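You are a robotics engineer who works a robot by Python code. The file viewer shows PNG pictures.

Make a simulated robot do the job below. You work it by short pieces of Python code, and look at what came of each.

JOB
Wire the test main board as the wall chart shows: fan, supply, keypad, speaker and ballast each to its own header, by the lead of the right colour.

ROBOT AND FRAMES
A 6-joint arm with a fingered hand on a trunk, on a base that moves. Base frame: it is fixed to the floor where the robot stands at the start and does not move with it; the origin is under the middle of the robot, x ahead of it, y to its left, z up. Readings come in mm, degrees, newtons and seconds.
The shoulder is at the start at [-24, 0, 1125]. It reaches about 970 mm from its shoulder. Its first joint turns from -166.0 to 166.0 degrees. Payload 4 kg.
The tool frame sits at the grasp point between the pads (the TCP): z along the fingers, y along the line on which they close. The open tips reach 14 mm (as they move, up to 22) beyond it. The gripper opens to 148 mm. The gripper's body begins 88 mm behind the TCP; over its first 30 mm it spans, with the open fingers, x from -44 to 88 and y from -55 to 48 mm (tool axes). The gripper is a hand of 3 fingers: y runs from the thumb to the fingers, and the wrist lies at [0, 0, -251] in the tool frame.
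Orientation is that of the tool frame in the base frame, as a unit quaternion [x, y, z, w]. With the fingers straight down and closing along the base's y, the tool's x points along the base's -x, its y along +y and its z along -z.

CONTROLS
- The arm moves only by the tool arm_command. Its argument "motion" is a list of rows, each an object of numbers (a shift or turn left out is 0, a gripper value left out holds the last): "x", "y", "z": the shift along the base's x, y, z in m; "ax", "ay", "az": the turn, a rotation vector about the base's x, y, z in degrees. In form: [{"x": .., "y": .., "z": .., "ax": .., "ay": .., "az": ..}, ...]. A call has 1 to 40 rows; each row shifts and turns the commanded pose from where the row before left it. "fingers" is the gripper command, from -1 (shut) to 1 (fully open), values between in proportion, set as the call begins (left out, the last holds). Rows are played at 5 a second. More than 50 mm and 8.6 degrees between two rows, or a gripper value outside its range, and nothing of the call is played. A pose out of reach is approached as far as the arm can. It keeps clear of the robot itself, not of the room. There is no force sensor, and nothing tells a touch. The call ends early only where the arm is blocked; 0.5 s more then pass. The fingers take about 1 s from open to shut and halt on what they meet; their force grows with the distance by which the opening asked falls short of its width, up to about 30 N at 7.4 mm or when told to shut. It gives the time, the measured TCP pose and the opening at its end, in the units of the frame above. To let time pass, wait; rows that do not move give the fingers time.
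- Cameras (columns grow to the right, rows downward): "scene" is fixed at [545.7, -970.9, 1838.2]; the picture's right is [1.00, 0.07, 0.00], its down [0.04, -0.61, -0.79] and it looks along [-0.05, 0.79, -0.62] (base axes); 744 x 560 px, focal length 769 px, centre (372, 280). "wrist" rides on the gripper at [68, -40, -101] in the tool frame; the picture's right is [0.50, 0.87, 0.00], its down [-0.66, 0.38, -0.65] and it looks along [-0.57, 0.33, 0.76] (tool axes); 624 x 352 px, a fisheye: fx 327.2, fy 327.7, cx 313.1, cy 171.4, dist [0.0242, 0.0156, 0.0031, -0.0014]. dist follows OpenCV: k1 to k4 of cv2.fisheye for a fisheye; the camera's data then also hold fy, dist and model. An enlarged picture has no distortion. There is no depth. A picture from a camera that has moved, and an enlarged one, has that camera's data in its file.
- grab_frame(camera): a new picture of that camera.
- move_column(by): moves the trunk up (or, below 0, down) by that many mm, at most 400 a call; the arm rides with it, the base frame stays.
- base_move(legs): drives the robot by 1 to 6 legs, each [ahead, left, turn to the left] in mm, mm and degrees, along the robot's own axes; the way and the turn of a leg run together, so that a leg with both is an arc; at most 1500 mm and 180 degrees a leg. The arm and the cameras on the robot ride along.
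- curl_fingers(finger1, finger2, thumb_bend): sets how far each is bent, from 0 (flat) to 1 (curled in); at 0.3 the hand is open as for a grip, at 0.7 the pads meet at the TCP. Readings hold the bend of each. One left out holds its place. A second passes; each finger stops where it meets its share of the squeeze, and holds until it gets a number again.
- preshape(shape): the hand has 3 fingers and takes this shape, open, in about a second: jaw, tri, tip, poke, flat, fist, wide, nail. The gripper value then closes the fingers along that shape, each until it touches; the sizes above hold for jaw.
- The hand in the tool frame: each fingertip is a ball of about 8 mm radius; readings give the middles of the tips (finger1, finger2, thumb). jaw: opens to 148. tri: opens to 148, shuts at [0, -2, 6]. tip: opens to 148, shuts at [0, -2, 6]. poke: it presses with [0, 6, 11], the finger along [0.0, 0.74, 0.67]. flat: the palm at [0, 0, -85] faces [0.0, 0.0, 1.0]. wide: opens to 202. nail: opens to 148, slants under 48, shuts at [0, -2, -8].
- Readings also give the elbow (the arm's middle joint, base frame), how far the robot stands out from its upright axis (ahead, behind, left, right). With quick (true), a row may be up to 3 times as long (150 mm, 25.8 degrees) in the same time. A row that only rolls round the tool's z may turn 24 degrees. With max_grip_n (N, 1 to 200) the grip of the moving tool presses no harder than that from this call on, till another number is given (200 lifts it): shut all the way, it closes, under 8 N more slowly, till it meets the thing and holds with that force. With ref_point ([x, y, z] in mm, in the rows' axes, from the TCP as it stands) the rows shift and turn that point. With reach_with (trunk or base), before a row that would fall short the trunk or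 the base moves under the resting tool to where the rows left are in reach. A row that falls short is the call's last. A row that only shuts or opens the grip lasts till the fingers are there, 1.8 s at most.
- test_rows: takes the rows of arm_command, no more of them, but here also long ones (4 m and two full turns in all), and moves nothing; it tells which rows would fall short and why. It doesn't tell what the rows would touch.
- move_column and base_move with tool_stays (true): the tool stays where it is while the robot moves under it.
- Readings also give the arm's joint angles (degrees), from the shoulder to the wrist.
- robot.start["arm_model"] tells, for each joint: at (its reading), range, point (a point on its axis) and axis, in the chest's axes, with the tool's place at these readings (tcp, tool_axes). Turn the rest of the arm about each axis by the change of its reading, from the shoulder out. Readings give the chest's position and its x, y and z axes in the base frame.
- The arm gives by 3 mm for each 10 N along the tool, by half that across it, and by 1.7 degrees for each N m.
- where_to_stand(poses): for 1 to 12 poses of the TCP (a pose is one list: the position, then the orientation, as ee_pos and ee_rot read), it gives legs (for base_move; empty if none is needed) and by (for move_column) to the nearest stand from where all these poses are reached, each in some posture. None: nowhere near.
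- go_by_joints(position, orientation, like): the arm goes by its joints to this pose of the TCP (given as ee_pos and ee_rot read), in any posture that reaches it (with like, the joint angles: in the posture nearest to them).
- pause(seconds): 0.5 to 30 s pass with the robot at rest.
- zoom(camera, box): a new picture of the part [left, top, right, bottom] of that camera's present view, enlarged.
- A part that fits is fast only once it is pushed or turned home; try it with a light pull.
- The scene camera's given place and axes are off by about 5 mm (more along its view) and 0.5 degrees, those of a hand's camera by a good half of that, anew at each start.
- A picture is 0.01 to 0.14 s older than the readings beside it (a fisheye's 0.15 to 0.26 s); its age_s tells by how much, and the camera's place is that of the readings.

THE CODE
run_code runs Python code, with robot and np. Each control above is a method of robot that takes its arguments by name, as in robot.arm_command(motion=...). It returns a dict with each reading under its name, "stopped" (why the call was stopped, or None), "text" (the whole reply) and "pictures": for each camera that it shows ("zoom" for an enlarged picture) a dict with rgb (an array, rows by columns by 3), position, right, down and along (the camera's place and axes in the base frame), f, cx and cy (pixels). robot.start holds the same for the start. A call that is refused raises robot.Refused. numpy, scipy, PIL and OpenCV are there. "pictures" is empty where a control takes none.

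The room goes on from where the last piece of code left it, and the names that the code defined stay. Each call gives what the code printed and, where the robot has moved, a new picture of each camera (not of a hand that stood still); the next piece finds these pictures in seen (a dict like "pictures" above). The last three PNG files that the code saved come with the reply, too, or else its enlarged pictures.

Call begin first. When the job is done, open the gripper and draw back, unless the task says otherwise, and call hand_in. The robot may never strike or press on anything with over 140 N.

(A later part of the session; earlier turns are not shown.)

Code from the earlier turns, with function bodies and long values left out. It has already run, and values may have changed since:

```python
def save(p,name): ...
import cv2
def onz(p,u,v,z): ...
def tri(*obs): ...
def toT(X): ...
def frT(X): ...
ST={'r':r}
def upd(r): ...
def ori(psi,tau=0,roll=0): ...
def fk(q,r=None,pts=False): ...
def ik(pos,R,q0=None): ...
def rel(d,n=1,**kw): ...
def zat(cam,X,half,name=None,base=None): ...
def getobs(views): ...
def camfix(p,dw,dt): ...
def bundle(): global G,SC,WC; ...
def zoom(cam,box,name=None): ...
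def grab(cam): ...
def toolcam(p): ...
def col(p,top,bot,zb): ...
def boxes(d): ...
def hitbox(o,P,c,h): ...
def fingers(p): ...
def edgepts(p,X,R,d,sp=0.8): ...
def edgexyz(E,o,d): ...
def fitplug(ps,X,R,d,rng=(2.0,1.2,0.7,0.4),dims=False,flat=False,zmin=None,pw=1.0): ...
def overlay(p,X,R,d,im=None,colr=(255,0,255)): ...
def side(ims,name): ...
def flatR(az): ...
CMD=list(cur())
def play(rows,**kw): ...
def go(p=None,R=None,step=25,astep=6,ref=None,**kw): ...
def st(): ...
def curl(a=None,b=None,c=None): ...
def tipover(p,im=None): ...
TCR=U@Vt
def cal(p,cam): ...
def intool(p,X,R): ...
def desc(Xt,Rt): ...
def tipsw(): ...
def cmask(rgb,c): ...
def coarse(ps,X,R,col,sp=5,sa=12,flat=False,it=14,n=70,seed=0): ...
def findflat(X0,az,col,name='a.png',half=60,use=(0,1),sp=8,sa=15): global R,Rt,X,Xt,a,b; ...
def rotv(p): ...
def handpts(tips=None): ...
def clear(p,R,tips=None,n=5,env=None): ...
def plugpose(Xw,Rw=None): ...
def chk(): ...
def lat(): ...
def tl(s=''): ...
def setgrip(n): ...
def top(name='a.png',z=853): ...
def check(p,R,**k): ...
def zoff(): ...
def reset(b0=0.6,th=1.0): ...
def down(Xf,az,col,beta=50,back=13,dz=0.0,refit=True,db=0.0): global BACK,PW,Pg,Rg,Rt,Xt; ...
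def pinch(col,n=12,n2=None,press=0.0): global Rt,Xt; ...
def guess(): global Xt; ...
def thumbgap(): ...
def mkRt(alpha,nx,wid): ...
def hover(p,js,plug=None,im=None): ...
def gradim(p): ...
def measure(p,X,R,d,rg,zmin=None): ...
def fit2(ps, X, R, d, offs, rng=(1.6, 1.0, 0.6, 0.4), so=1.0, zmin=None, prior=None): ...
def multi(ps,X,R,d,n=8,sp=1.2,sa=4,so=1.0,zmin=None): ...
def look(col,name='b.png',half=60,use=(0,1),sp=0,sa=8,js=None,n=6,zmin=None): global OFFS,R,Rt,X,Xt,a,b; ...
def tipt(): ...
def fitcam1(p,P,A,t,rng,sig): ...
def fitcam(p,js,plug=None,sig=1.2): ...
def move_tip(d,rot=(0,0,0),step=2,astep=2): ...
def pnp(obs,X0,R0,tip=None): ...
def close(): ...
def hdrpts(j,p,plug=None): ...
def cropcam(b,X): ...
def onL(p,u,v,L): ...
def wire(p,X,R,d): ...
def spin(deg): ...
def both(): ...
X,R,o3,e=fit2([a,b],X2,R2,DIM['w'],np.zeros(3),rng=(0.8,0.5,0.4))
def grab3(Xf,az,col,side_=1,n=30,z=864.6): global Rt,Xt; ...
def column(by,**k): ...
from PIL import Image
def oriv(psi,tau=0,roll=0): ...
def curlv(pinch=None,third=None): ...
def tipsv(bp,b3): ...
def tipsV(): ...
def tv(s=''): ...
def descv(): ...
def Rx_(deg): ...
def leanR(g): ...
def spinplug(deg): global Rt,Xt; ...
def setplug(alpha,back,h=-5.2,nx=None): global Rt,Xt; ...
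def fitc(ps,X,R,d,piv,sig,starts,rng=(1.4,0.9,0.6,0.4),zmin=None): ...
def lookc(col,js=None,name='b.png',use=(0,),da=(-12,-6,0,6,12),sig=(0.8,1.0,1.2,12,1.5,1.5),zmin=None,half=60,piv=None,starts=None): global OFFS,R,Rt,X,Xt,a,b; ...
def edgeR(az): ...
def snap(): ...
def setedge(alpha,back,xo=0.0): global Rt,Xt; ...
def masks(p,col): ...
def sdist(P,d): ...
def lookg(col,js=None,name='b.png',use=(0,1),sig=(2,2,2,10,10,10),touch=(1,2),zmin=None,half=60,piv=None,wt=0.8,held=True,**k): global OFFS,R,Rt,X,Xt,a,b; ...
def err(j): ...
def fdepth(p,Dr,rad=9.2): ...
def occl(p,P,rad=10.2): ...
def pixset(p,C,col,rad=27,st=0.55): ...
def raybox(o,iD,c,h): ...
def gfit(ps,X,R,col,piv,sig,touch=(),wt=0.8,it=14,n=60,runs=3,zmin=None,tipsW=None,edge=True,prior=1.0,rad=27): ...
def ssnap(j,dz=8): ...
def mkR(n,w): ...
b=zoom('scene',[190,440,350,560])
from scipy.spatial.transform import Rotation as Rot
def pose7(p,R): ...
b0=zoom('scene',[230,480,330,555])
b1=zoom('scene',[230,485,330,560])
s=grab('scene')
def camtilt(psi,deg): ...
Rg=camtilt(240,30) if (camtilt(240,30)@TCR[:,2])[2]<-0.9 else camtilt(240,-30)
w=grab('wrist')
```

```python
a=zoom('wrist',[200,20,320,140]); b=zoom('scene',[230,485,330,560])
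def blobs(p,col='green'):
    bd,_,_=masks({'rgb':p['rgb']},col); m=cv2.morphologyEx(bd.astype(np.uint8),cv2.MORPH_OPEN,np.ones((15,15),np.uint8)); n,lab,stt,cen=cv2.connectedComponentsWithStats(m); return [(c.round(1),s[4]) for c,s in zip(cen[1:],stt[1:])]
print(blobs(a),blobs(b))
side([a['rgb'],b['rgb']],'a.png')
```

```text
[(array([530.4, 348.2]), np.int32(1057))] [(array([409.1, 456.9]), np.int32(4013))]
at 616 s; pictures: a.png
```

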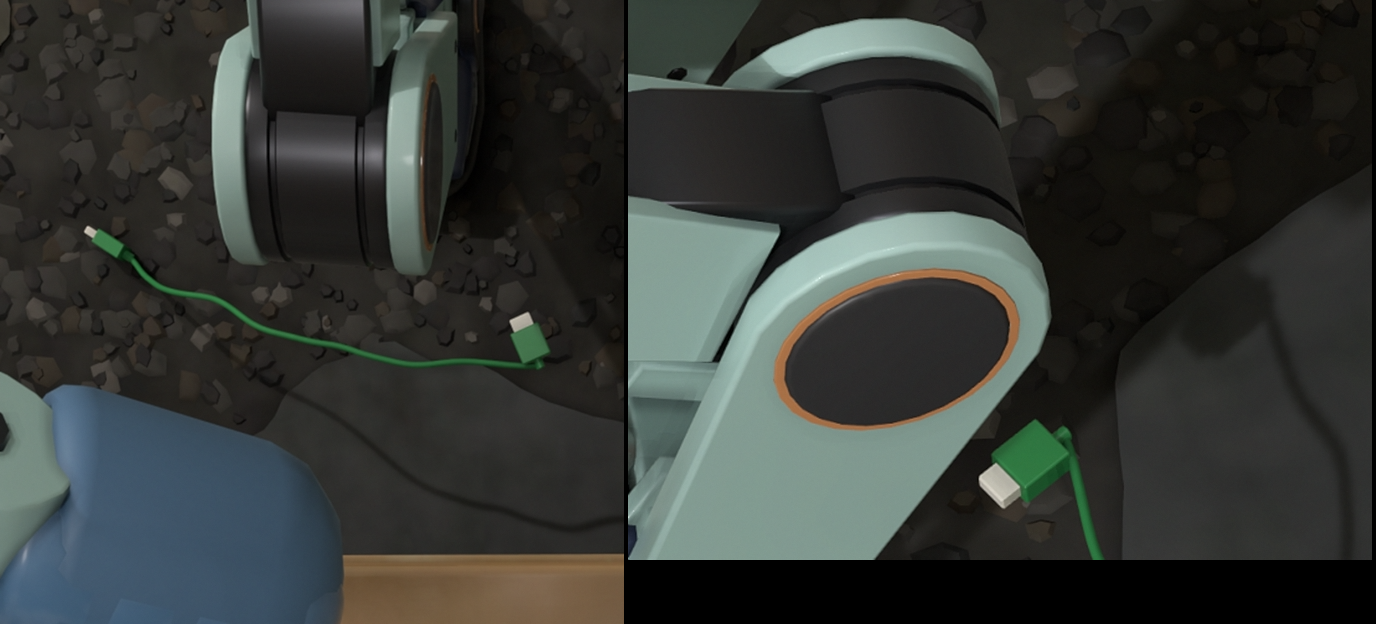

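```python
P1,e=tri((a,530.4,341),(b,409.1,460)); print(P1,e)
for z in (0,5,50,100,150): print(z,onz(a,108,243,z),np.linalg.norm(onz(a,108,243,z)-P1))
print('knee',onz(a,330,200,400),onz(a,330,200,500))
w1=zoom('wrist',[285,62,317,94]); w2=zoom('wrist',[200,48,232,80]); side([w1['rgb'],w2['rgb']],'a.png')
print(w1['f'],w2['f'],np.linalg.norm(P1-w1['position']))
```

```text
[291.3  22.   97.3] [1.6 1.6]
0 [ 215.1 -267.     0. ] 314.4044674848498
5 [ 215.9 -265.5    5. ] 311.2671765247279
50 [ 223.2 -251.6   50. ] 285.91118166093577
100 [ 231.2 -236.1  100. ] 265.04625106767065
150 [ 239.3 -220.6  150. ] 253.698843894201
knee [262.8 -49.2 400. ] [281.6 -32.6 500. ]
2327.8 2327.8 963.5080171669973
at 616 s; pictures: a.png
```

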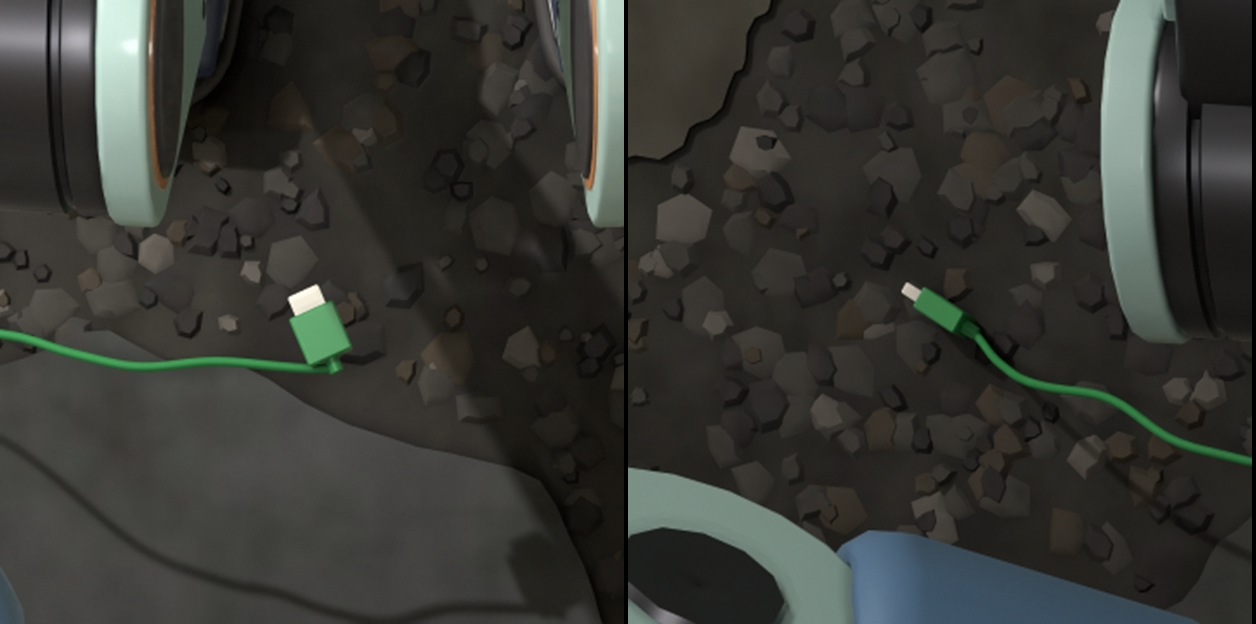

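```python
def tilt(psi,azl,deg):
    """hand leans toward azimuth azl by deg"""
    ax=np.array([-np.sin(np.radians(azl)),np.cos(np.radians(azl)),0]); return Rot.from_rotvec(np.radians(deg)*ax).as_matrix()@ori(psi,0)
def row_to(p,R,p0=None,R0=None):
    if p0 is None: p0,R0=CMD
    d=frT(np.array(p,float)-p0)/1000; w=frT(np.degrees(Rot.from_matrix(R@R0.T).as_rotvec()))
    return dict(zip(('x','y','z','ax','ay','az'),[float(v) for v in np.r_[d,w]]))
print(tilt(180,0,30)[:,2])
for azl,deg in ((0,0),(0,20),(0,35),(0,50),(-40,30),(-40,50)):
    Rg=tilt(180,azl,deg); r=robot.test_rows(motion=[row_to([291,22,106],Rg)]); print(azl,deg,r['text'].replace('\n',' | ')[:600]); print()
```

```text
[-0.5  0.  -0.9]
0 0 would fall short: row 1 (row 1: joint 6 at its end (1 is at the shoulder); short by 282.0 mm and 23.0 degrees; no clear posture reaches the last pose from here; with reach_with the robot looks for a place from which the rows are in reach) | fingertips at the last pose, as now bent (base frame): [[258.0, 173.0, 112.0], [279.0, 126.0, 113.0], [228.0, 131.0, 112.0]]

0 20 would fall short: row 1 (row 1: joint 2 at its end (1 is at the shoulder); short by 13.0 mm and 1.0 degrees; the last pose is in reach with the trunk moved by -50.0 mm; with reach_with the robot looks for a place from which the rows are in reach) | fingertips at the last pose, as now bent (base frame): [[260.0, 174.0, 106.0], [281.0, 127.0, 108.0], [232.0, 133.0, 122.0]]

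0 35 would fall short: row 1 (row 1: joint 2 at its end (1 is at the shoulder); short by 55.0 mm and 4.0 degrees; no clear posture reaches the last pose from here; it does with the tool turned by [13.0, -27.0, 0.0] degrees about the base axes; with reach_with the robot looks for a place from which the rows are in reach) | fingertips at the last pose, as now bent (base frame): [[260.0, 174.0, 102.0], [281.0, 127.0, 103.0], [237.0, 135.0, 128.0]]

0 50 would fall short: row 1 (row 1: joint 2 at its end (1 is at the shoulder); short by 112.0 mm and 8.0 degrees; no clear posture reaches the last pose from here; with reach_with the robot looks for a place from which the rows are in reach) | fingertips at the last pose, as now bent (base frame): [[259.0, 174.0, 98.0], [281.0, 127.0, 99.0], [243.0, 138.0, 132.0]]

-40 30 would fall short: row 1 (row 1: the arm would meet the robot's body; short by 175.0 mm and 12.0 degrees; no clear posture reaches the last pose from here; it does with the tool turned by [-10.0, -28.0, 1.0] degrees about the base axes; with reach_with the robot looks for a place from which the rows are in reach) | fingertips at the last pose, as now bent (base frame): [[262.0, 172.0, 114.0], [280.0, 126.0, 98.0], [235.0, 129.0, 123.0]]

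-40 50 would fall short: row 1 (row 1: joint 2 at its end (1 is at the shoulder); short by 110.0 mm and 8.0 degrees; no clear posture reaches the last pose from here; with reach_with the robot looks for a place from which the rows are in reach) | fingertips at the last pose, as now bent (base frame): [[266.0, 171.0, 113.0], [276.0, 127.0, 89.0], [242.0, 127.0, 127.0]]
at 616 s; pictures: scene, wrist
```

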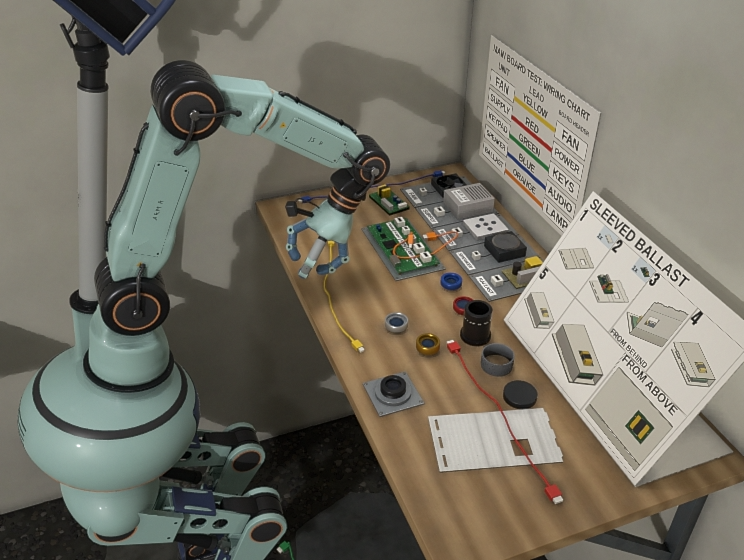

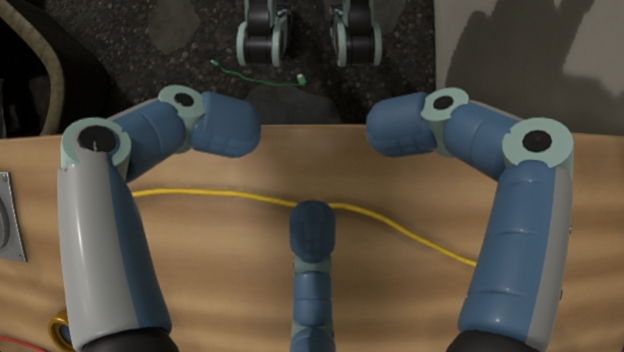

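```python
import re
def probe(p,Rg):
    r=robot.test_rows(motion=[row_to(p,Rg)]); t=r['text'].split('\n')[0]; return t[:330].replace('with reach_with the robot looks for a place from which the rows are in reach','').replace('(1 is at the shoulder)','')
for p in ([400,50],[440,50],[370,-100],[215,-266]):
    for z in (8,30,60):
        print(p,z,probe(p+[z],tilt(180,0,0)))
for deg in (10,15,25): print(deg,probe([291,22,106],tilt(180,0,deg)))
for L_ in (55,): print(L_,probe([291,L_,106],tilt(180,0,10)))
print(probe([291,22,90],tilt(180,0,20)))
```

```text
[400, 50] 8 would fall short: row 1 (row 1: joint 2 at its end ; short by 101.0 mm and 7.0 degrees; no clear posture reaches the last pose from here; )
[400, 50] 30 would fall short: row 1 (row 1: joint 2 at its end ; short by 79.0 mm and 5.0 degrees; no clear posture reaches the last pose from here; )
[400, 50] 60 would fall short: row 1 (row 1: joint 2 at its end ; short by 48.0 mm and 4.0 degrees; no clear posture reaches the last pose from here; )
[440, 50] 8 would fall short: row 1 (row 1: joint 2 at its end ; short by 111.0 mm and 8.0 degrees; no clear posture reaches the last pose from here; )
[440, 50] 30 would fall short: row 1 (row 1: joint 2 at its end ; short by 89.0 mm and 6.0 degrees; no clear posture reaches the last pose from here; )
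[440, 50] 60 would fall short: row 1 (row 1: joint 2 at its end ; short by 58.0 mm and 5.0 degrees; no clear posture reaches the last pose from here; )
[370, -100] 8 would fall short: row 1 (row 1: joint 2 at its end ; short by 107.0 mm and 8.0 degrees; no clear posture reaches the last pose from here; )
[370, -100] 30 would fall short: row 1 (row 1: joint 2 at its end ; short by 84.0 mm and 5.0 degrees; no clear posture reaches the last pose from here; )
[370, -100] 60 would fall short: row 1 (row 1: joint 2 at its end ; short by 53.0 mm and 4.0 degrees; no clear posture reaches the last pose from here; )
[215, -266] 8 would fall short: row 1 (row 1: joint 2 at its end ; short by 127.0 mm and 9.0 degrees; no clear posture reaches the last pose from here; )
[215, -266] 30 would fall short: row 1 (row 1: joint 2 at its end ; short by 105.0 mm and 7.0 degrees; the last pose is in reach with the trunk moved by -100.0 mm; )
[215, -266] 60 would fall short: row 1 (row 1: joint 2 at its end ; short by 74.0 mm and 5.0 degrees; the last pose is in reach with the trunk moved by -100.0 mm; )
10 would fall short: row 1 (row 1: the arm would meet the robot's body; short by 183.0 mm and 14.0 degrees; another posture of the arm reaches the last pose; )
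15 would fall short: row 1 (row 1: the arm would meet the robot's body; short by 171.0 mm and 13.0 degrees; the last pose is in reach with the trunk moved by -50.0 mm; )
25 would fall short: row 1 (row 1: joint 2 at its end ; short by 25.0 mm and 2.0 degrees; the last pose is in reach with the trunk moved by -50.0 mm; )
55 would fall short: row 1 (row 1: the arm would meet the robot's body; short by 138.0 mm and 10.0 degrees; another posture of the arm reaches the last pose; )
would fall short: row 1 (row 1: joint 2 at its end ; short by 30.0 mm and 2.0 degrees; no clear posture reaches the last pose from here; )
at 616 s; pictures: scene, wrist
```

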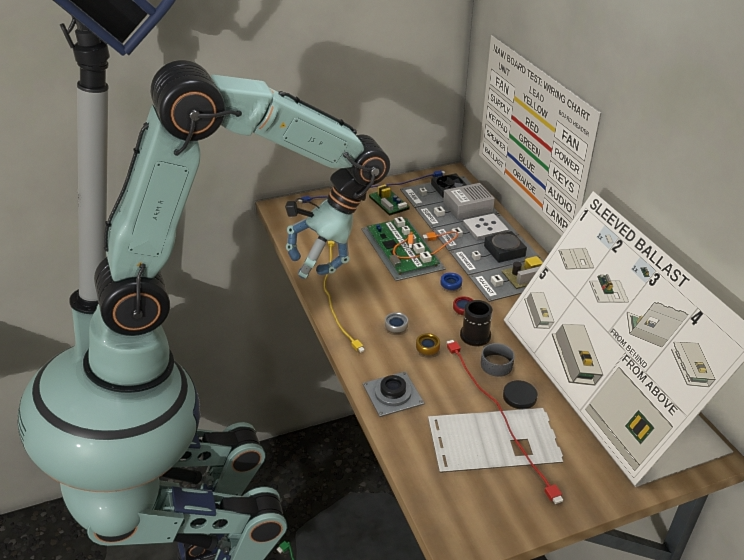

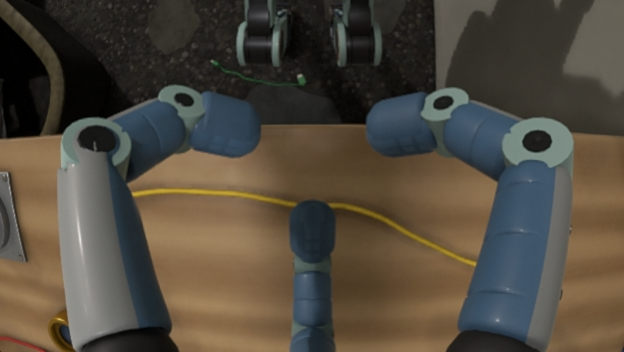

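```python
go([400,-100,1000],ori(200,0),step=25); 
Rg=camtilt(200,25); print(ik(np.array([230,-266,1000.]),Rg))
go([230,-266,1000],Rg,step=25); st()
upd(robot.preshape(shape='jaw'))
w=grab('wrist'); Image.fromarray(w['rgb']).resize((1248,704)).save('a.png')
print(w['position'],w['right'],w['down'],w['along'])
```

```text
(array([ 65. ,   6.9,   0. , 100. ,  -0.2,  90.5, -87. ]), np.True_)
t 621.0 p [ 228.5 -265.2  997.9] -cmd [-1.5  0.8 -2.1] [-0.2 -0.3 -0.2] q [65.1, 6.8, 0.0, 100.4, 0.1, 90.1, -86.9] tips [[26.3, 15.2, -8.4], [-26.6, 13.7, -8.3], [-0.7, -30.0, -8.1]] [0.62, 0.62, 0.51]
[ 207.1 -248.2 1124. ] [ 0.6  0.8 -0. ] [ 0.7 -0.6  0.3] [ 0.2 -0.2 -1. ]
at 622 s; pictures: scene, wrist, a.png
```

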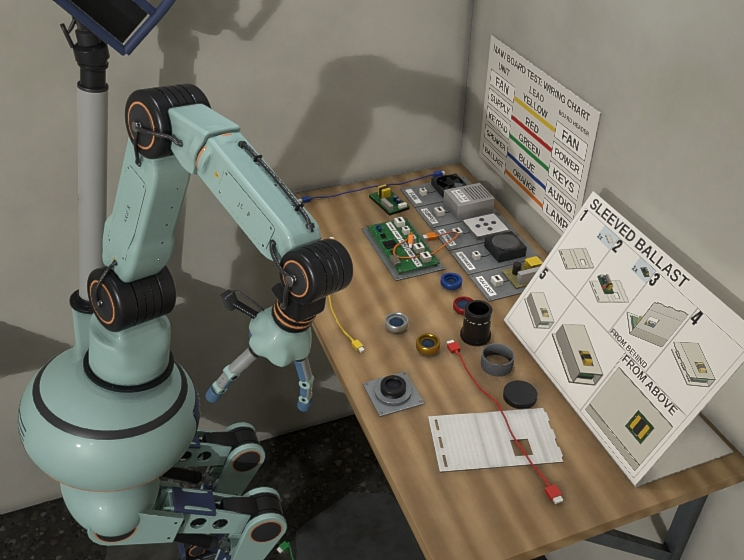

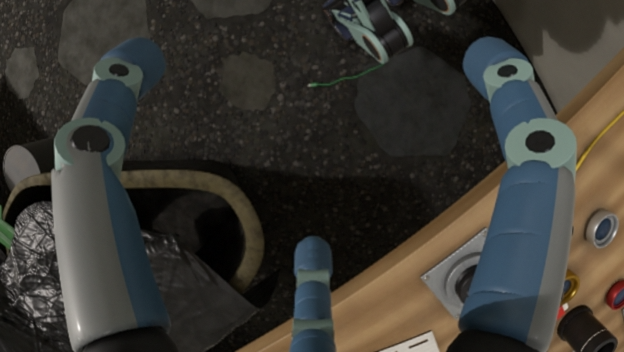

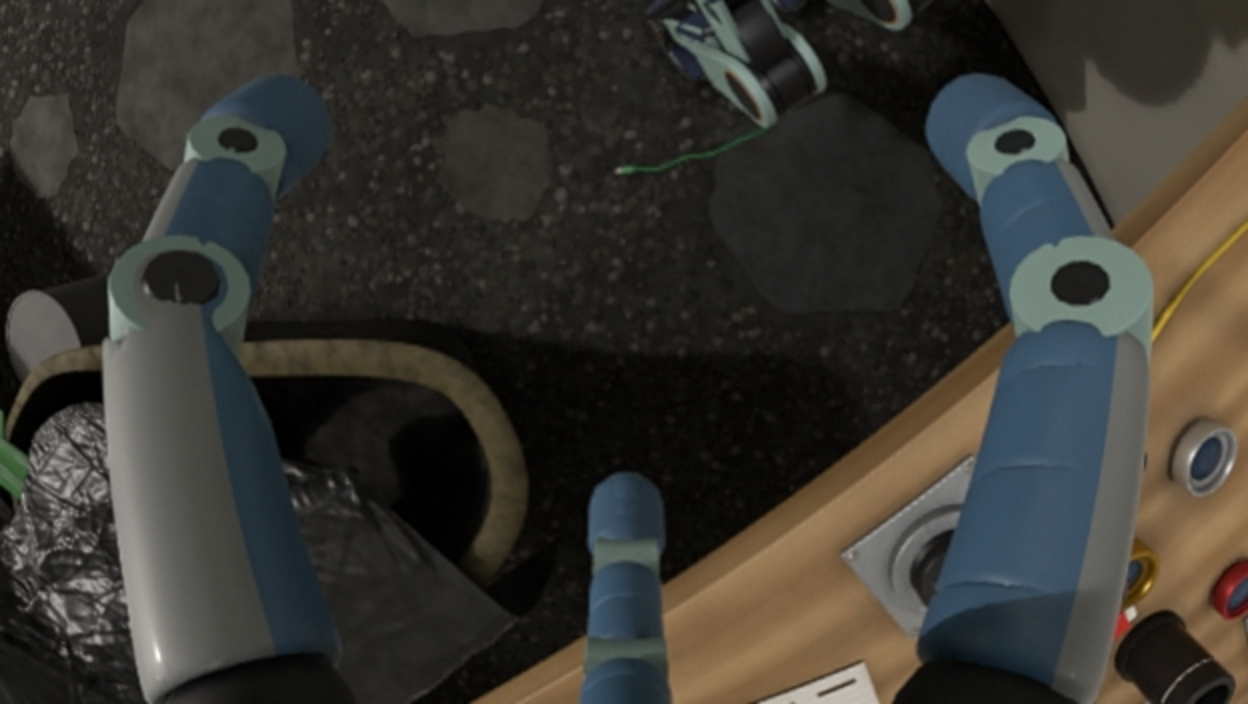

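```python
for z in (300,450,600,750):
    print(z,[onz(w,u,v,z)[:2].round().tolist() for u,v in ((150,172),(215,174),(248,198),(263,245))])
a2=zoom('wrist',[295,68,335,108]); save(a2,'a.png'); print(blobs(a2)); 
bd,_,_=masks({'rgb':a2['rgb']},'green'); m=cv2.morphologyEx(bd.astype(np.uint8),cv2.MORPH_OPEN,np.ones((11,11),np.uint8)); ys,xs=np.nonzero(m); print(xs.mean(),ys.mean(),len(xs))
print(tri((a2,xs.mean(),ys.mean()),(w2,313,311)))
```

```text
300 [[87.0, -757.0], [219.0, -608.0], [327.0, -585.0], [459.0, -652.0]]
450 [[109.0, -664.0], [217.0, -543.0], [305.0, -523.0], [413.0, -578.0]]
600 [[131.0, -572.0], [214.0, -477.0], [283.0, -462.0], [367.0, -505.0]]
750 [[152.0, -479.0], [212.0, -412.0], [262.0, -401.0], [321.0, -431.0]]
[(array([306. , 291.2]), np.int32(1103))]
319.56300434512724 290.6921166977033 1611
(array([ 221.5, -252.8,   41.2]), array([1.1, 1.1]))
at 622 s; pictures: a.png
```

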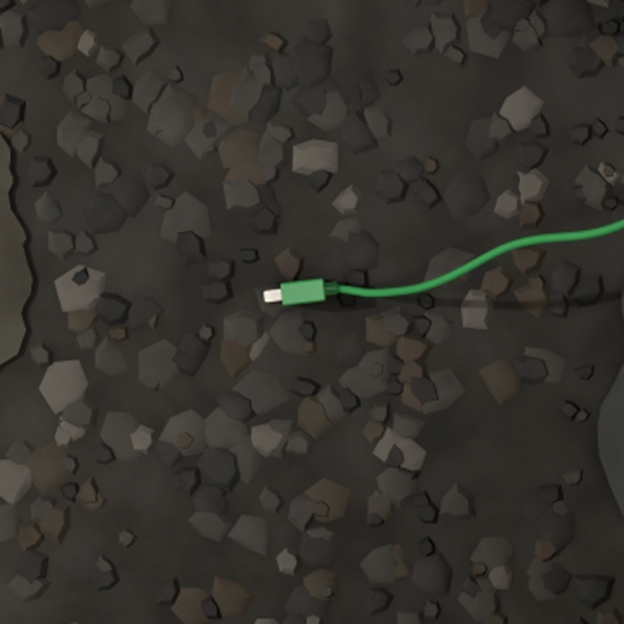

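```python
P2,e=tri((a2,304,292),(w2,313,311)); print(P2,e, onz(a2,304,292,15))
play([{}]*3,fingers=-0.45,max_grip_n=15)
go([215,-266,980],ori(147,0),step=25); st()
column(-119); st(); print(ST['r']['chest position'],ST['r']['chest axes'],ST['r']['stands out'])
for psi in (147,):
    for z in (30,20,15,10):
        print(psi,z,probe([215,-266,z],ori(psi,0)))
for azl,deg in ((-60,8),(120,8)): print(azl,deg,probe([215,-266,12],tilt(147,azl,deg)))
```

```text
[ 217.9 -258.9   21. ] [1.4 1.4] [ 216.7 -258.2   15. ]
t 627.1 p [ 214.4 -264.6  978.8] -cmd [-0.6  1.4 -1.2] [-0.1  0.1  0.1] q [74.6, -7.1, 0.0, 118.6, 12.6, 65.7, -47.0] tips [[25.8, 14.5, 6.1], [-24.3, 15.2, 6.2], [-0.5, -27.8, 6.3]] [0.59, 0.59, 0.59]
column None [0.0, 317.0] [ 215.5 -265.9  859.3]
t 629.1 p [ 215.5 -265.9  859.3] -cmd [0. 0. 0.] [0. 0. 0.] q [80.3, -8.0, 0.0, 120.1, 15.1, 66.1, -53.7] tips [[25.8, 14.5, 6.1], [-24.3, 15.2, 6.2], [-0.5, -27.8, 6.3]] [0.59, 0.59, 0.59]
[40.4, 75.6, 859.0] [[0.8818, 0.4046, -0.2424], [-0.417, 0.9089, 0.0], [0.2203, 0.1011, 0.9702]] [260.0, 307.0, 337.0, 383.0]
147 30 every row is in reach
147 20 every row is in reach
147 15 every row is in reach
147 10 every row is in reach
-60 8 would fall short: row 1 (row 1: joint 2 at its end ; short by 5.0 mm and 0.0 degrees; no clear posture reaches the last pose from here; it does with the tool turned by [-12.0, -9.0, 1.0] degrees about the base axes; )
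120 8 would fall short: row 1 (row 1: joint 6 at its end ; short by 337.0 mm and 4.0 degrees; another posture of the arm reaches the last pose; )
at 629 s; pictures: scene, wrist
```

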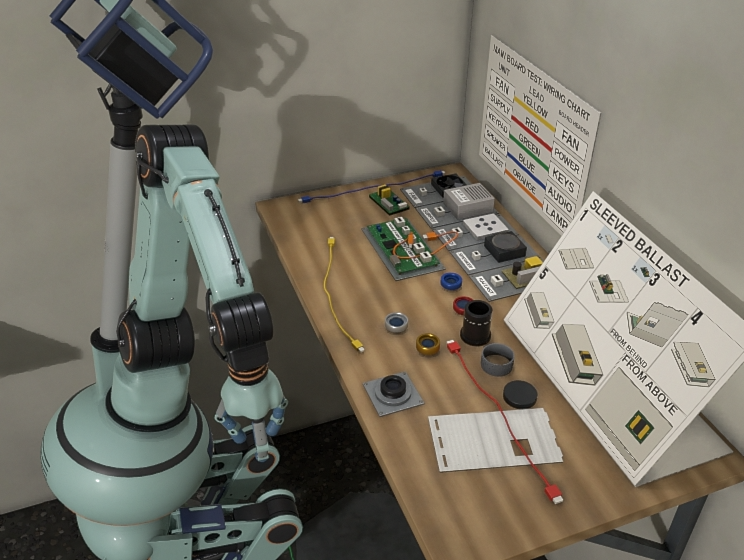

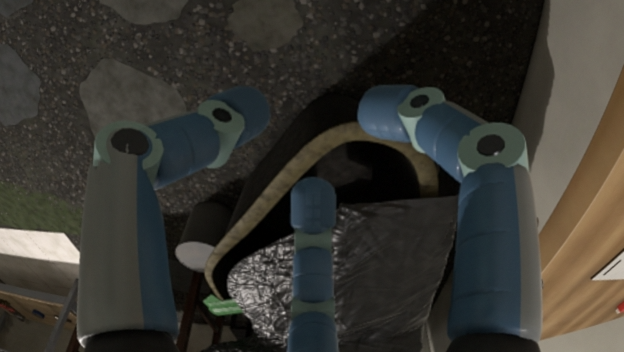

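```python
q=None
for z in (700,550,400,250,100,15):
    q,ok=ik(np.array([216,-260,z]),ori(147,0),q); print(z,q,ok)
ims=[]
for z in (650,450):
    go([216,-260,z],ori(147,0),step=25); st(); print('elbow',toT(ST['r']['elbow'])); ims.append(grab('wrist')['rgb'])
side(ims,'a.png')
```

```text
700 [ 73.4   5.8   0.  134.9  22.5  37.4 -58.5] True
550 [ 67.4  29.6   0.  136.8  58.5  15.2 -91.7] True
400 [  62.    55.4    0.   127.2  126.6   15.5 -156.3] True
250 [  57.    78.7    0.   108.3  140.8   18.8 -165.9] True
100 [  52.5  101.3    0.    79.8  130.7   14.7 -150.7] True
15 [  50.2  116.8    0.    54.9   94.5   10.8 -111.3] True
t 631.3 p [ 215.9 -259.1  650.6] -cmd [-0.1  0.9  0.6] [-0.1 -0.   0.1] q [71.2, 12.9, 0.0, 136.8, 28.4, 28.6, -63.6] tips [[25.8, 14.5, 6.1], [-24.3, 15.2, 6.2], [-0.5, -27.8, 6.3]] [0.59, 0.59, 0.59]
elbow [ 220.9  -62.  1186.3]
t 633.3 p [ 215.8 -261.3  448.6] -cmd [-0.2 -1.3 -1.4] [-0.   0.1  0.1] q [63.6, 47.3, 0.0, 131.2, 110.9, 13.3, -141.8] tips [[25.8, 14.5, 6.1], [-24.3, 15.2, 6.2], [-0.5, -27.8, 6.3]] [0.59, 0.59, 0.59]
elbow [ 280.7 -218.6 1039.6]
at 633 s; pictures: scene, wrist, a.png
```

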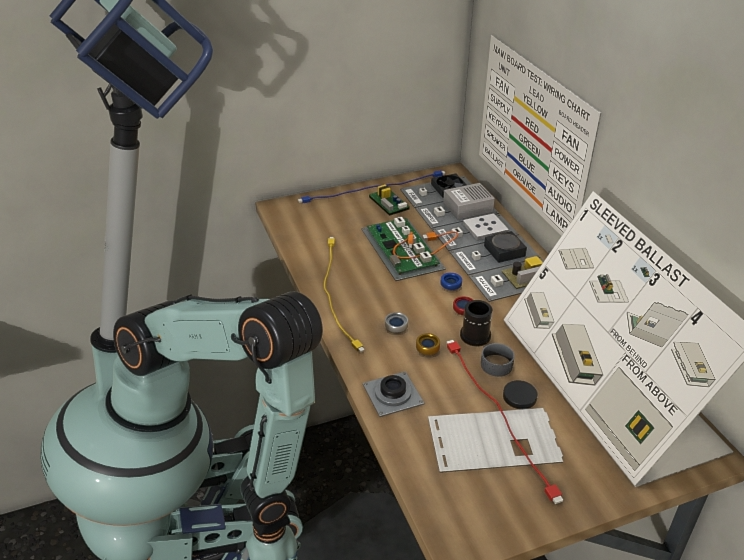

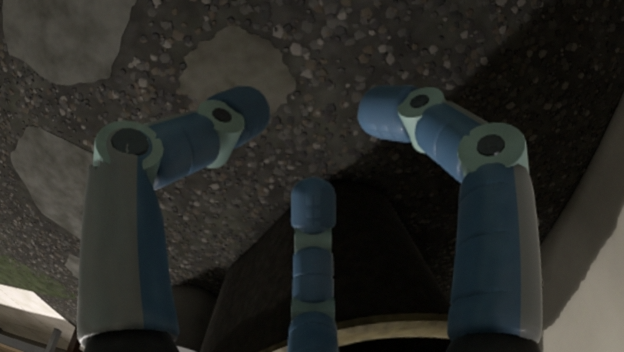

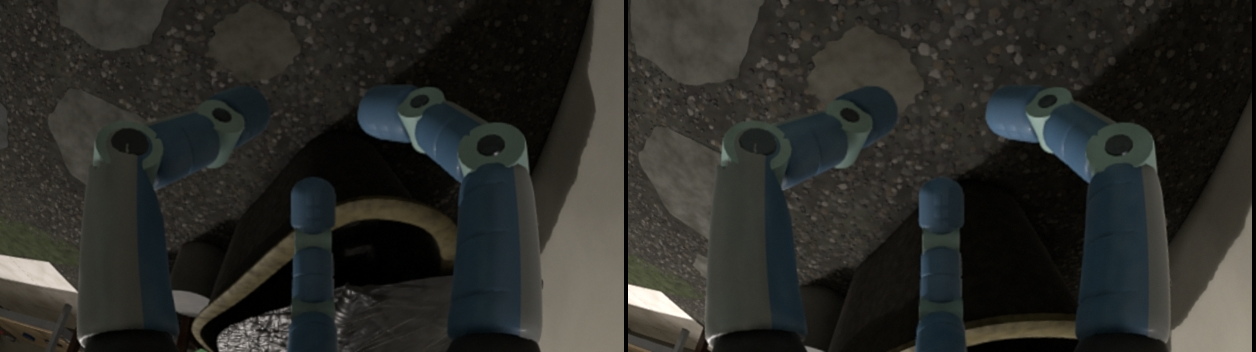

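```python
for D_,L_ in ((216,-260),(140,-290)):
    q=None
    for z in (450,380,310,240,170,100,50,15):
        q,ok=ik(np.array([D_,L_,z]),ori(147,0),q); out=fk(q,pts=True); print(D_,z,q.round(),ok,np.round(out[2] if len(out)==3 else out)[3:5].tolist())
```

```text
216 450 [  64.   47.    0.  132.  111.   13. -142.] True [[280.0, -219.0, 1040.0], [270.0, -255.0, 929.0]]
216 380 [  61.   59.    0.  125.  131.   16. -160.] True [[293.0, -248.0, 969.0], [280.0, -274.0, 856.0]]
216 310 [  59.   70.    0.  117.  139.   18. -166.] True [[301.0, -262.0, 898.0], [286.0, -283.0, 784.0]]
216 240 [  57.   80.    0.  107.  141.   19. -166.] True [[302.0, -263.0, 827.0], [287.0, -284.0, 713.0]]
216 170 [  55.   91.    0.   95.  139.   17. -161.] True [[296.0, -254.0, 759.0], [284.0, -277.0, 645.0]]
216 100 [  53.  101.    0.   80.  131.   15. -151.] True [[281.0, -235.0, 691.0], [275.0, -264.0, 578.0]]
216 50 [  51.  110.    0.   67.  116.   12. -134.] True [[263.0, -214.0, 642.0], [264.0, -249.0, 530.0]]
216 15 [  50.  117.    0.   55.   94.   11. -111.] True [[244.0, -193.0, 606.0], [251.0, -234.0, 497.0]]
140 450 [  77.   50.    0.  130.  103.   14. -147.] True [[216.0, -253.0, 1038.0], [197.0, -290.0, 929.0]]
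140 380 [  74.   62.    0.  123.  123.   16. -165.] True [[223.0, -284.0, 968.0], [202.0, -311.0, 856.0]]
140 310 [  72.   73.    0.  115.  132.   18. -172.] True [[227.0, -299.0, 897.0], [206.0, -321.0, 784.0]]
140 240 [  69.   83.    0.  105.  135.   19. -172.] True [[228.0, -301.0, 827.0], [208.0, -321.0, 714.0]]
140 170 [  67.   93.    0.   93.  132.   17. -167.] True [[224.0, -290.0, 758.0], [206.0, -314.0, 645.0]]
140 100 [  64.  104.    0.   78.  123.   15. -155.] True [[214.0, -268.0, 690.0], [201.0, -298.0, 578.0]]
140 50 [  63.  113.    0.   65.  107.   13. -137.] True [[200.0, -242.0, 640.0], [192.0, -281.0, 530.0]]
140 15 [  62.  120.    0.   52.   87.   12. -115.] False [[184.0, -217.0, 603.0], [182.0, -263.0, 495.0]]
at 633 s; pictures: none, as the robot has not moved
```

```python
go([170,-280,440],ori(135,0),step=20); go([170,-280,130],None,step=20); st(); print('elbow',toT(ST['r']['elbow']))
go([216,-260,70],ori(145,0),step=15); st()
Xw=np.array([216.7,-258.2,9.6])+10*edgeR(-125)[:,2]; Rw=edgeR(-125)
Xt,Rt=intool(grab('wrist'),Xw,Rw)
a=zat('wrist',Xw-8*Rw[:,2],70); save(a,'a.png')
```

```text
t 637.9 p [ 169.9 -279.9  128.8] -cmd [-0.1  0.1 -1.2] [0.1 0.  0. ] q [60.5, 98.4, 0.0, 85.4, 130.5, 16.2, -147.0] tips [[25.8, 14.5, 6.1], [-24.3, 15.2, 6.2], [-0.5, -27.8, 6.3]] [0.59, 0.59, 0.59]
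elbow [ 246.4 -267.7  715.2]
t 639.4 p [ 215.  -258.8   69.5] -cmd [-1.   1.2 -0.5] [ 0.3 -0.1 -0.1] q [51.7, 106.5, 0.0, 71.9, 122.3, 13.2, -139.0] tips [[25.8, 14.5, 6.1], [-24.3, 15.2, 6.2], [-0.5, -27.8, 6.3]] [0.59, 0.59, 0.59]
at 639 s; pictures: scene, wrist, a.png
```

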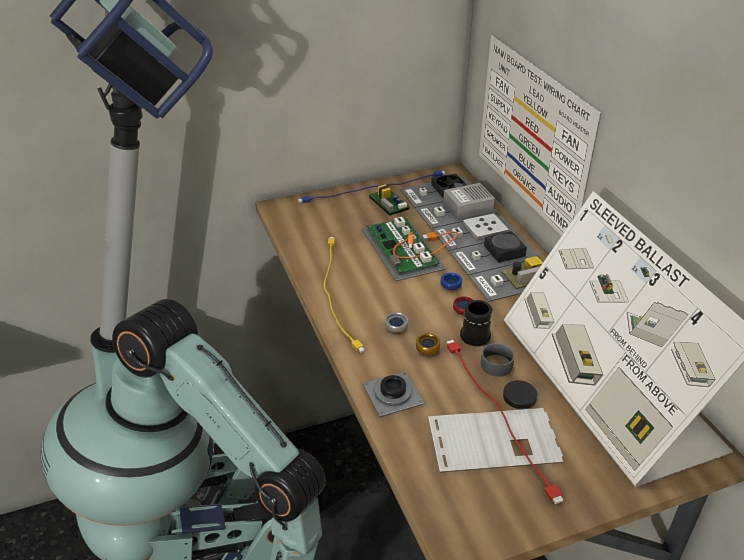

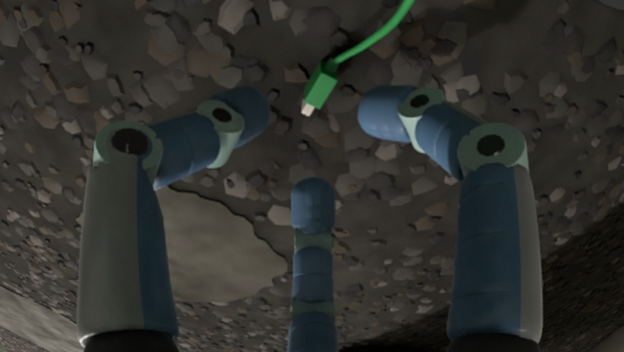

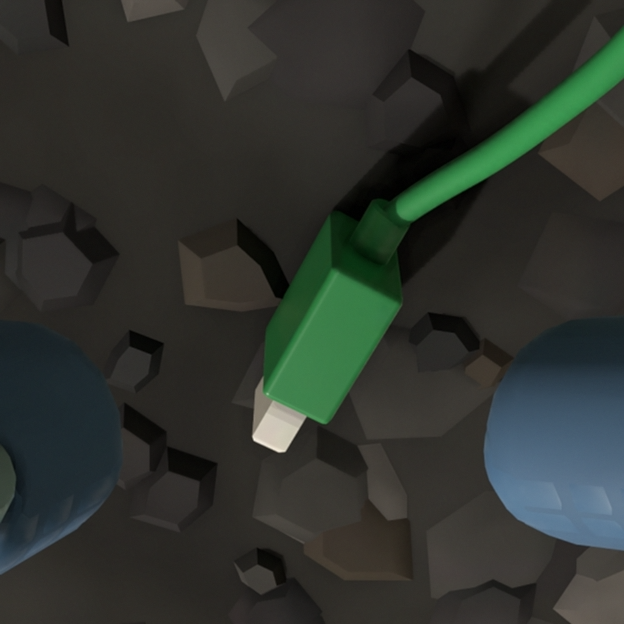

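```python
lookg('green',sig=(3,4,4,8,8,8),held=False,use=(0,),runs=2,name='a.png')
o=a['position']; Xw=o+(X-o)*(9.6-o[2])/(X[2]-o[2]); az=np.degrees(np.arctan2(R[1,2],R[0,2])); Rw=edgeR(az); print(Xw,az)
Rg=ori(az-90,0); C=Xw-8*Rw[:,2]; p=C+Rg[:,1]*3; p[2]=17; print(p,probe(p,Rg))
go(p+[0,0,25],Rg,step=10); go(p,Rg,step=6); st()
Xt,Rt=intool(grab('wrist'),Xw,Rw)
lookg('green',sig=(2,2,2,5,5,5),held=False,use=(0,),runs=1)
```

```text
gfit [(216.1, 0.0, 0.0), (212.4, 1.1, 1.9)] (362.4, 351.8, array([111.8]))
plug [ 212.5 -267.3    8.1] nose [-0.533, -0.846, -0.017] wid [-0.022, -0.007, 1.0] offs [0. 0. 0.]
alpha -89.0 nx 32.9 tips in plug [[54.2, -15.1, -34.0], [54.8, -13.3, 16.1], [55.0, 28.4, -9.9]]
[ 212.6 -266.5    9.6] -122.21464830626857
[ 219.4 -261.3   17. ] every row is in reach
t 642.0 p [ 219.1 -260.6   17.5] -cmd [-0.3  0.7  0.5] [ 0.3 -0.  -0.5] q [50.0, 116.3, 0.0, 55.2, 92.7, 10.9, -109.8] tips [[25.8, 14.5, 6.1], [-24.3, 15.2, 6.2], [-0.5, -27.8, 6.3]] [0.59, 0.59, 0.59]
gfit [(210.1, 0.0, 0.0)] (360.8, 356.3, array([106.3]))
plug [ 210.5 -269.5    8.3] nose [-0.541, -0.841, -0.009] wid [0.001, -0.012, 1.0] offs [0. 0. 0.]
alpha -89.5 nx 29.7 tips in plug [[2.6, -17.0, -37.9], [2.8, -18.0, 12.2], [2.3, 25.1, -11.4]]
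at 642 s; pictures: scene, wrist, a.png, b.png
```

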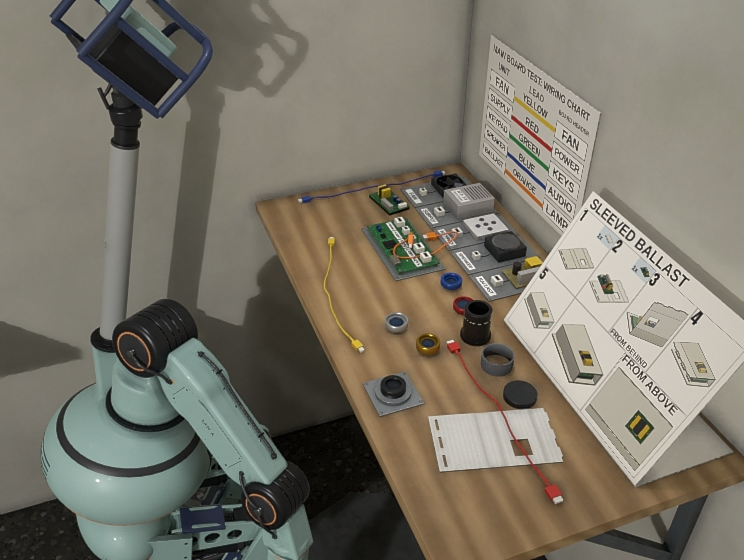

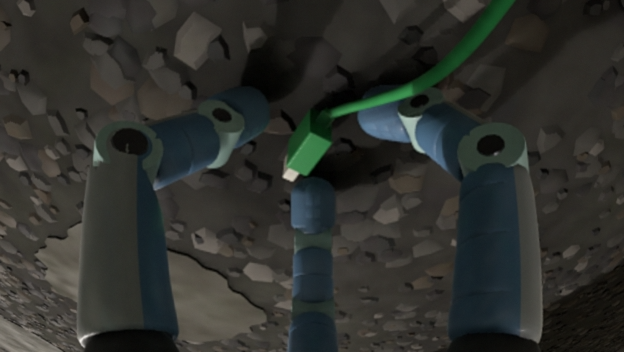

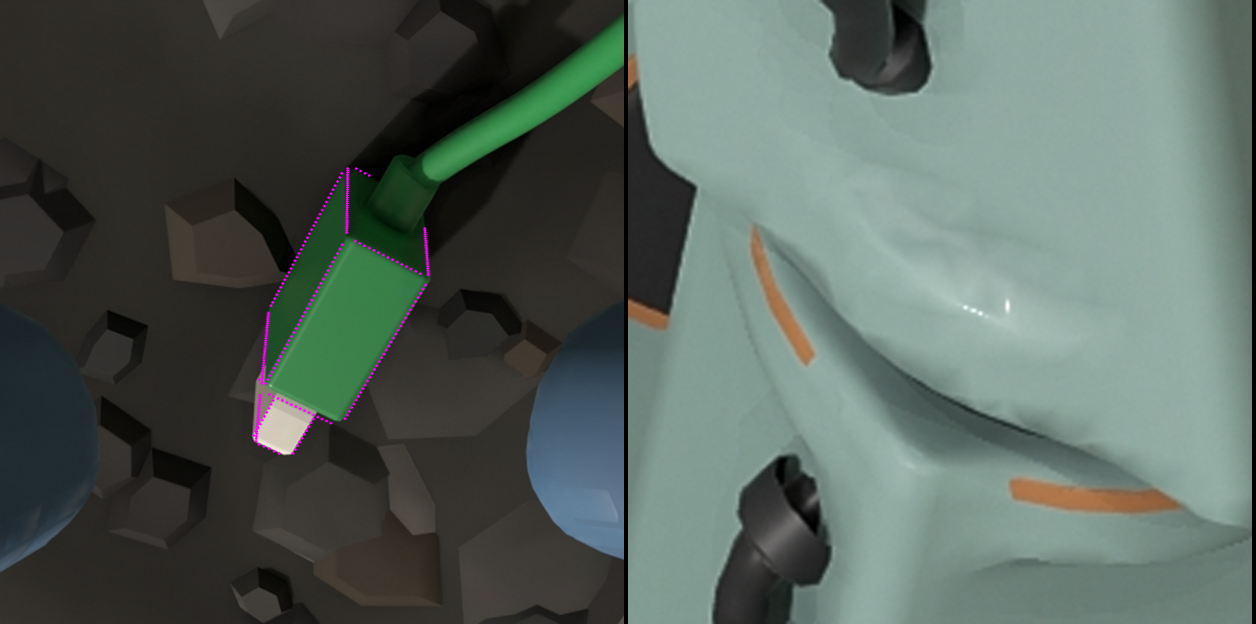

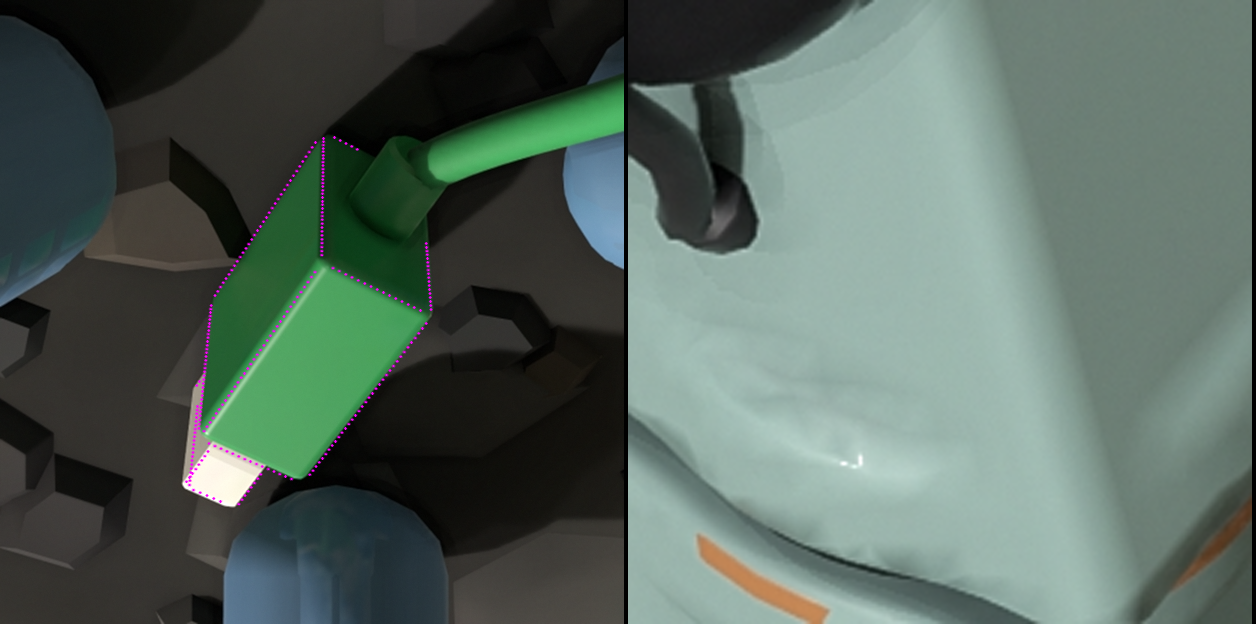

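```python
rel(2.0*Rw[:,2]+[0,0,-1],1)
ims=[snap()]
play([{}]*7,fingers=-1,max_grip_n=12); st(); ims.append(snap())
rel([0,0,30],4); st(); ims.append(snap()); side(ims,'c.png')
lookg('green',sig=(3,3,3,10,10,10),held=False,use=(0,),runs=1)
```

```text
t 645.5 p [ 216.7 -262.4   16.2] -cmd [-1.6  0.7  0.2] [ 0.3 -0.  -0.3] q [50.3, 116.6, 0.0, 54.7, 91.3, 10.9, -108.7] tips [[8.8, 6.2, 3.9], [-10.3, 4.8, 4.5], [0.5, -15.1, 5.2]] [0.7, 0.69, 0.66]
t 646.8 p [ 219.  -262.5   46.8] -cmd [0.6 0.5 0.8] [ 0.2 -0.2 -0.3] q [51.2, 110.5, 0.0, 64.8, 110.2, 11.8, -128.8] tips [[8.8, 6.2, 3.9], [-9.8, 5.5, 5.1], [-0.3, -14.2, 6.2]] [0.7, 0.69, 0.66]
gfit [(158.7, 0.0, 0.0)] (324.9, 316.7, array([64.2]))
plug [ 210.4 -269.4   39. ] nose [-0.395, -0.916, 0.062] wid [-0.01, 0.072, 0.997] offs [0. 0. 0.]
alpha -94.7 nx 39.0 tips in plug [[4.4, -12.3, -16.1], [2.2, -8.6, 2.0], [2.5, 9.4, -10.5]]
at 647 s; pictures: scene, wrist, c.png, b.png
```

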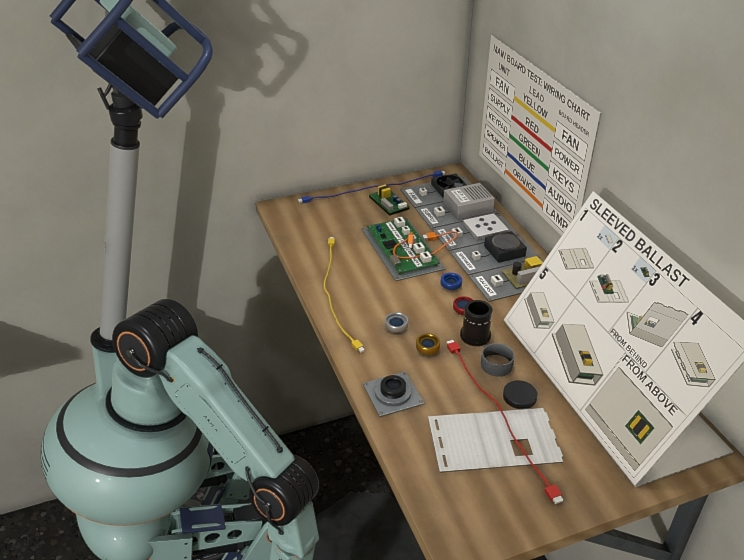

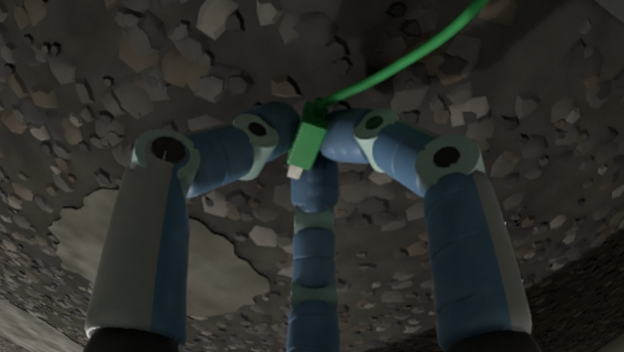

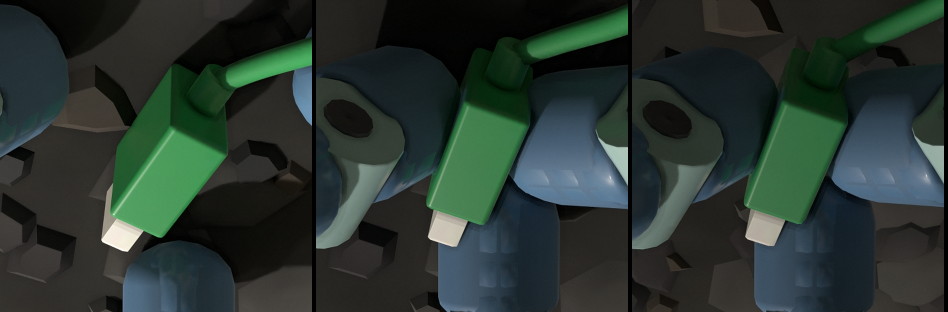

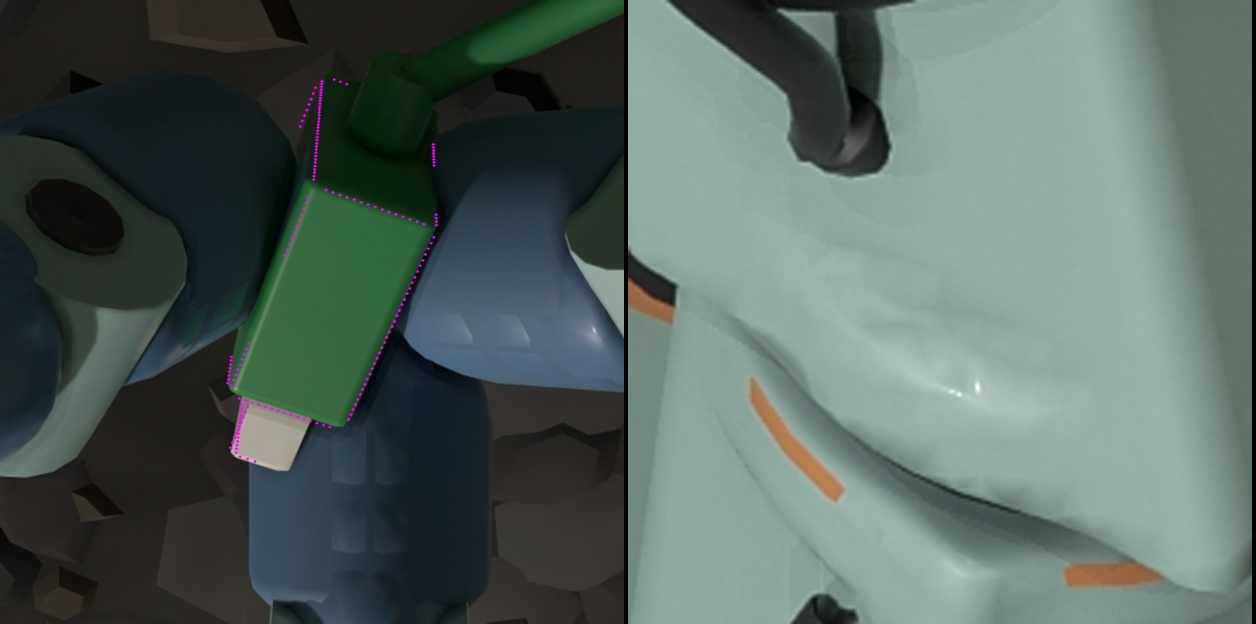

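```python
ims=[]
go([190,-320,150],ori(135,0),step=15); ims.append(snap())
go([170,-295,300],None,step=15); ims.append(snap()); st()
go([170,-285,480],None,step=15); ims.append(snap()); st()
side(ims,'c.png')
```

```text
t 651.6 p [ 169.3 -295.9  300.6] -cmd [-0.7 -0.9  0.6] [-0.1 -0.1  0. ] q [67.4, 73.0, 0.0, 112.4, 129.5, 17.0, -152.8] tips [[8.8, 6.2, 3.9], [-9.8, 5.5, 5.1], [-0.3, -14.2, 6.2]] [0.7, 0.69, 0.66]
t 654.7 p [ 169.9 -283.6  477.9] -cmd [-0.1  1.4 -2.1] [-0.1 -0.1  0. ] q [73.1, 44.3, 0.0, 132.1, 92.8, 13.6, -120.8] tips [[8.4, 6.1, 3.9], [-9.5, 6.4, 4.3], [0.1, -14.5, 4.7]] [0.7, 0.69, 0.66]
at 656 s; pictures: scene, wrist, c.png
```

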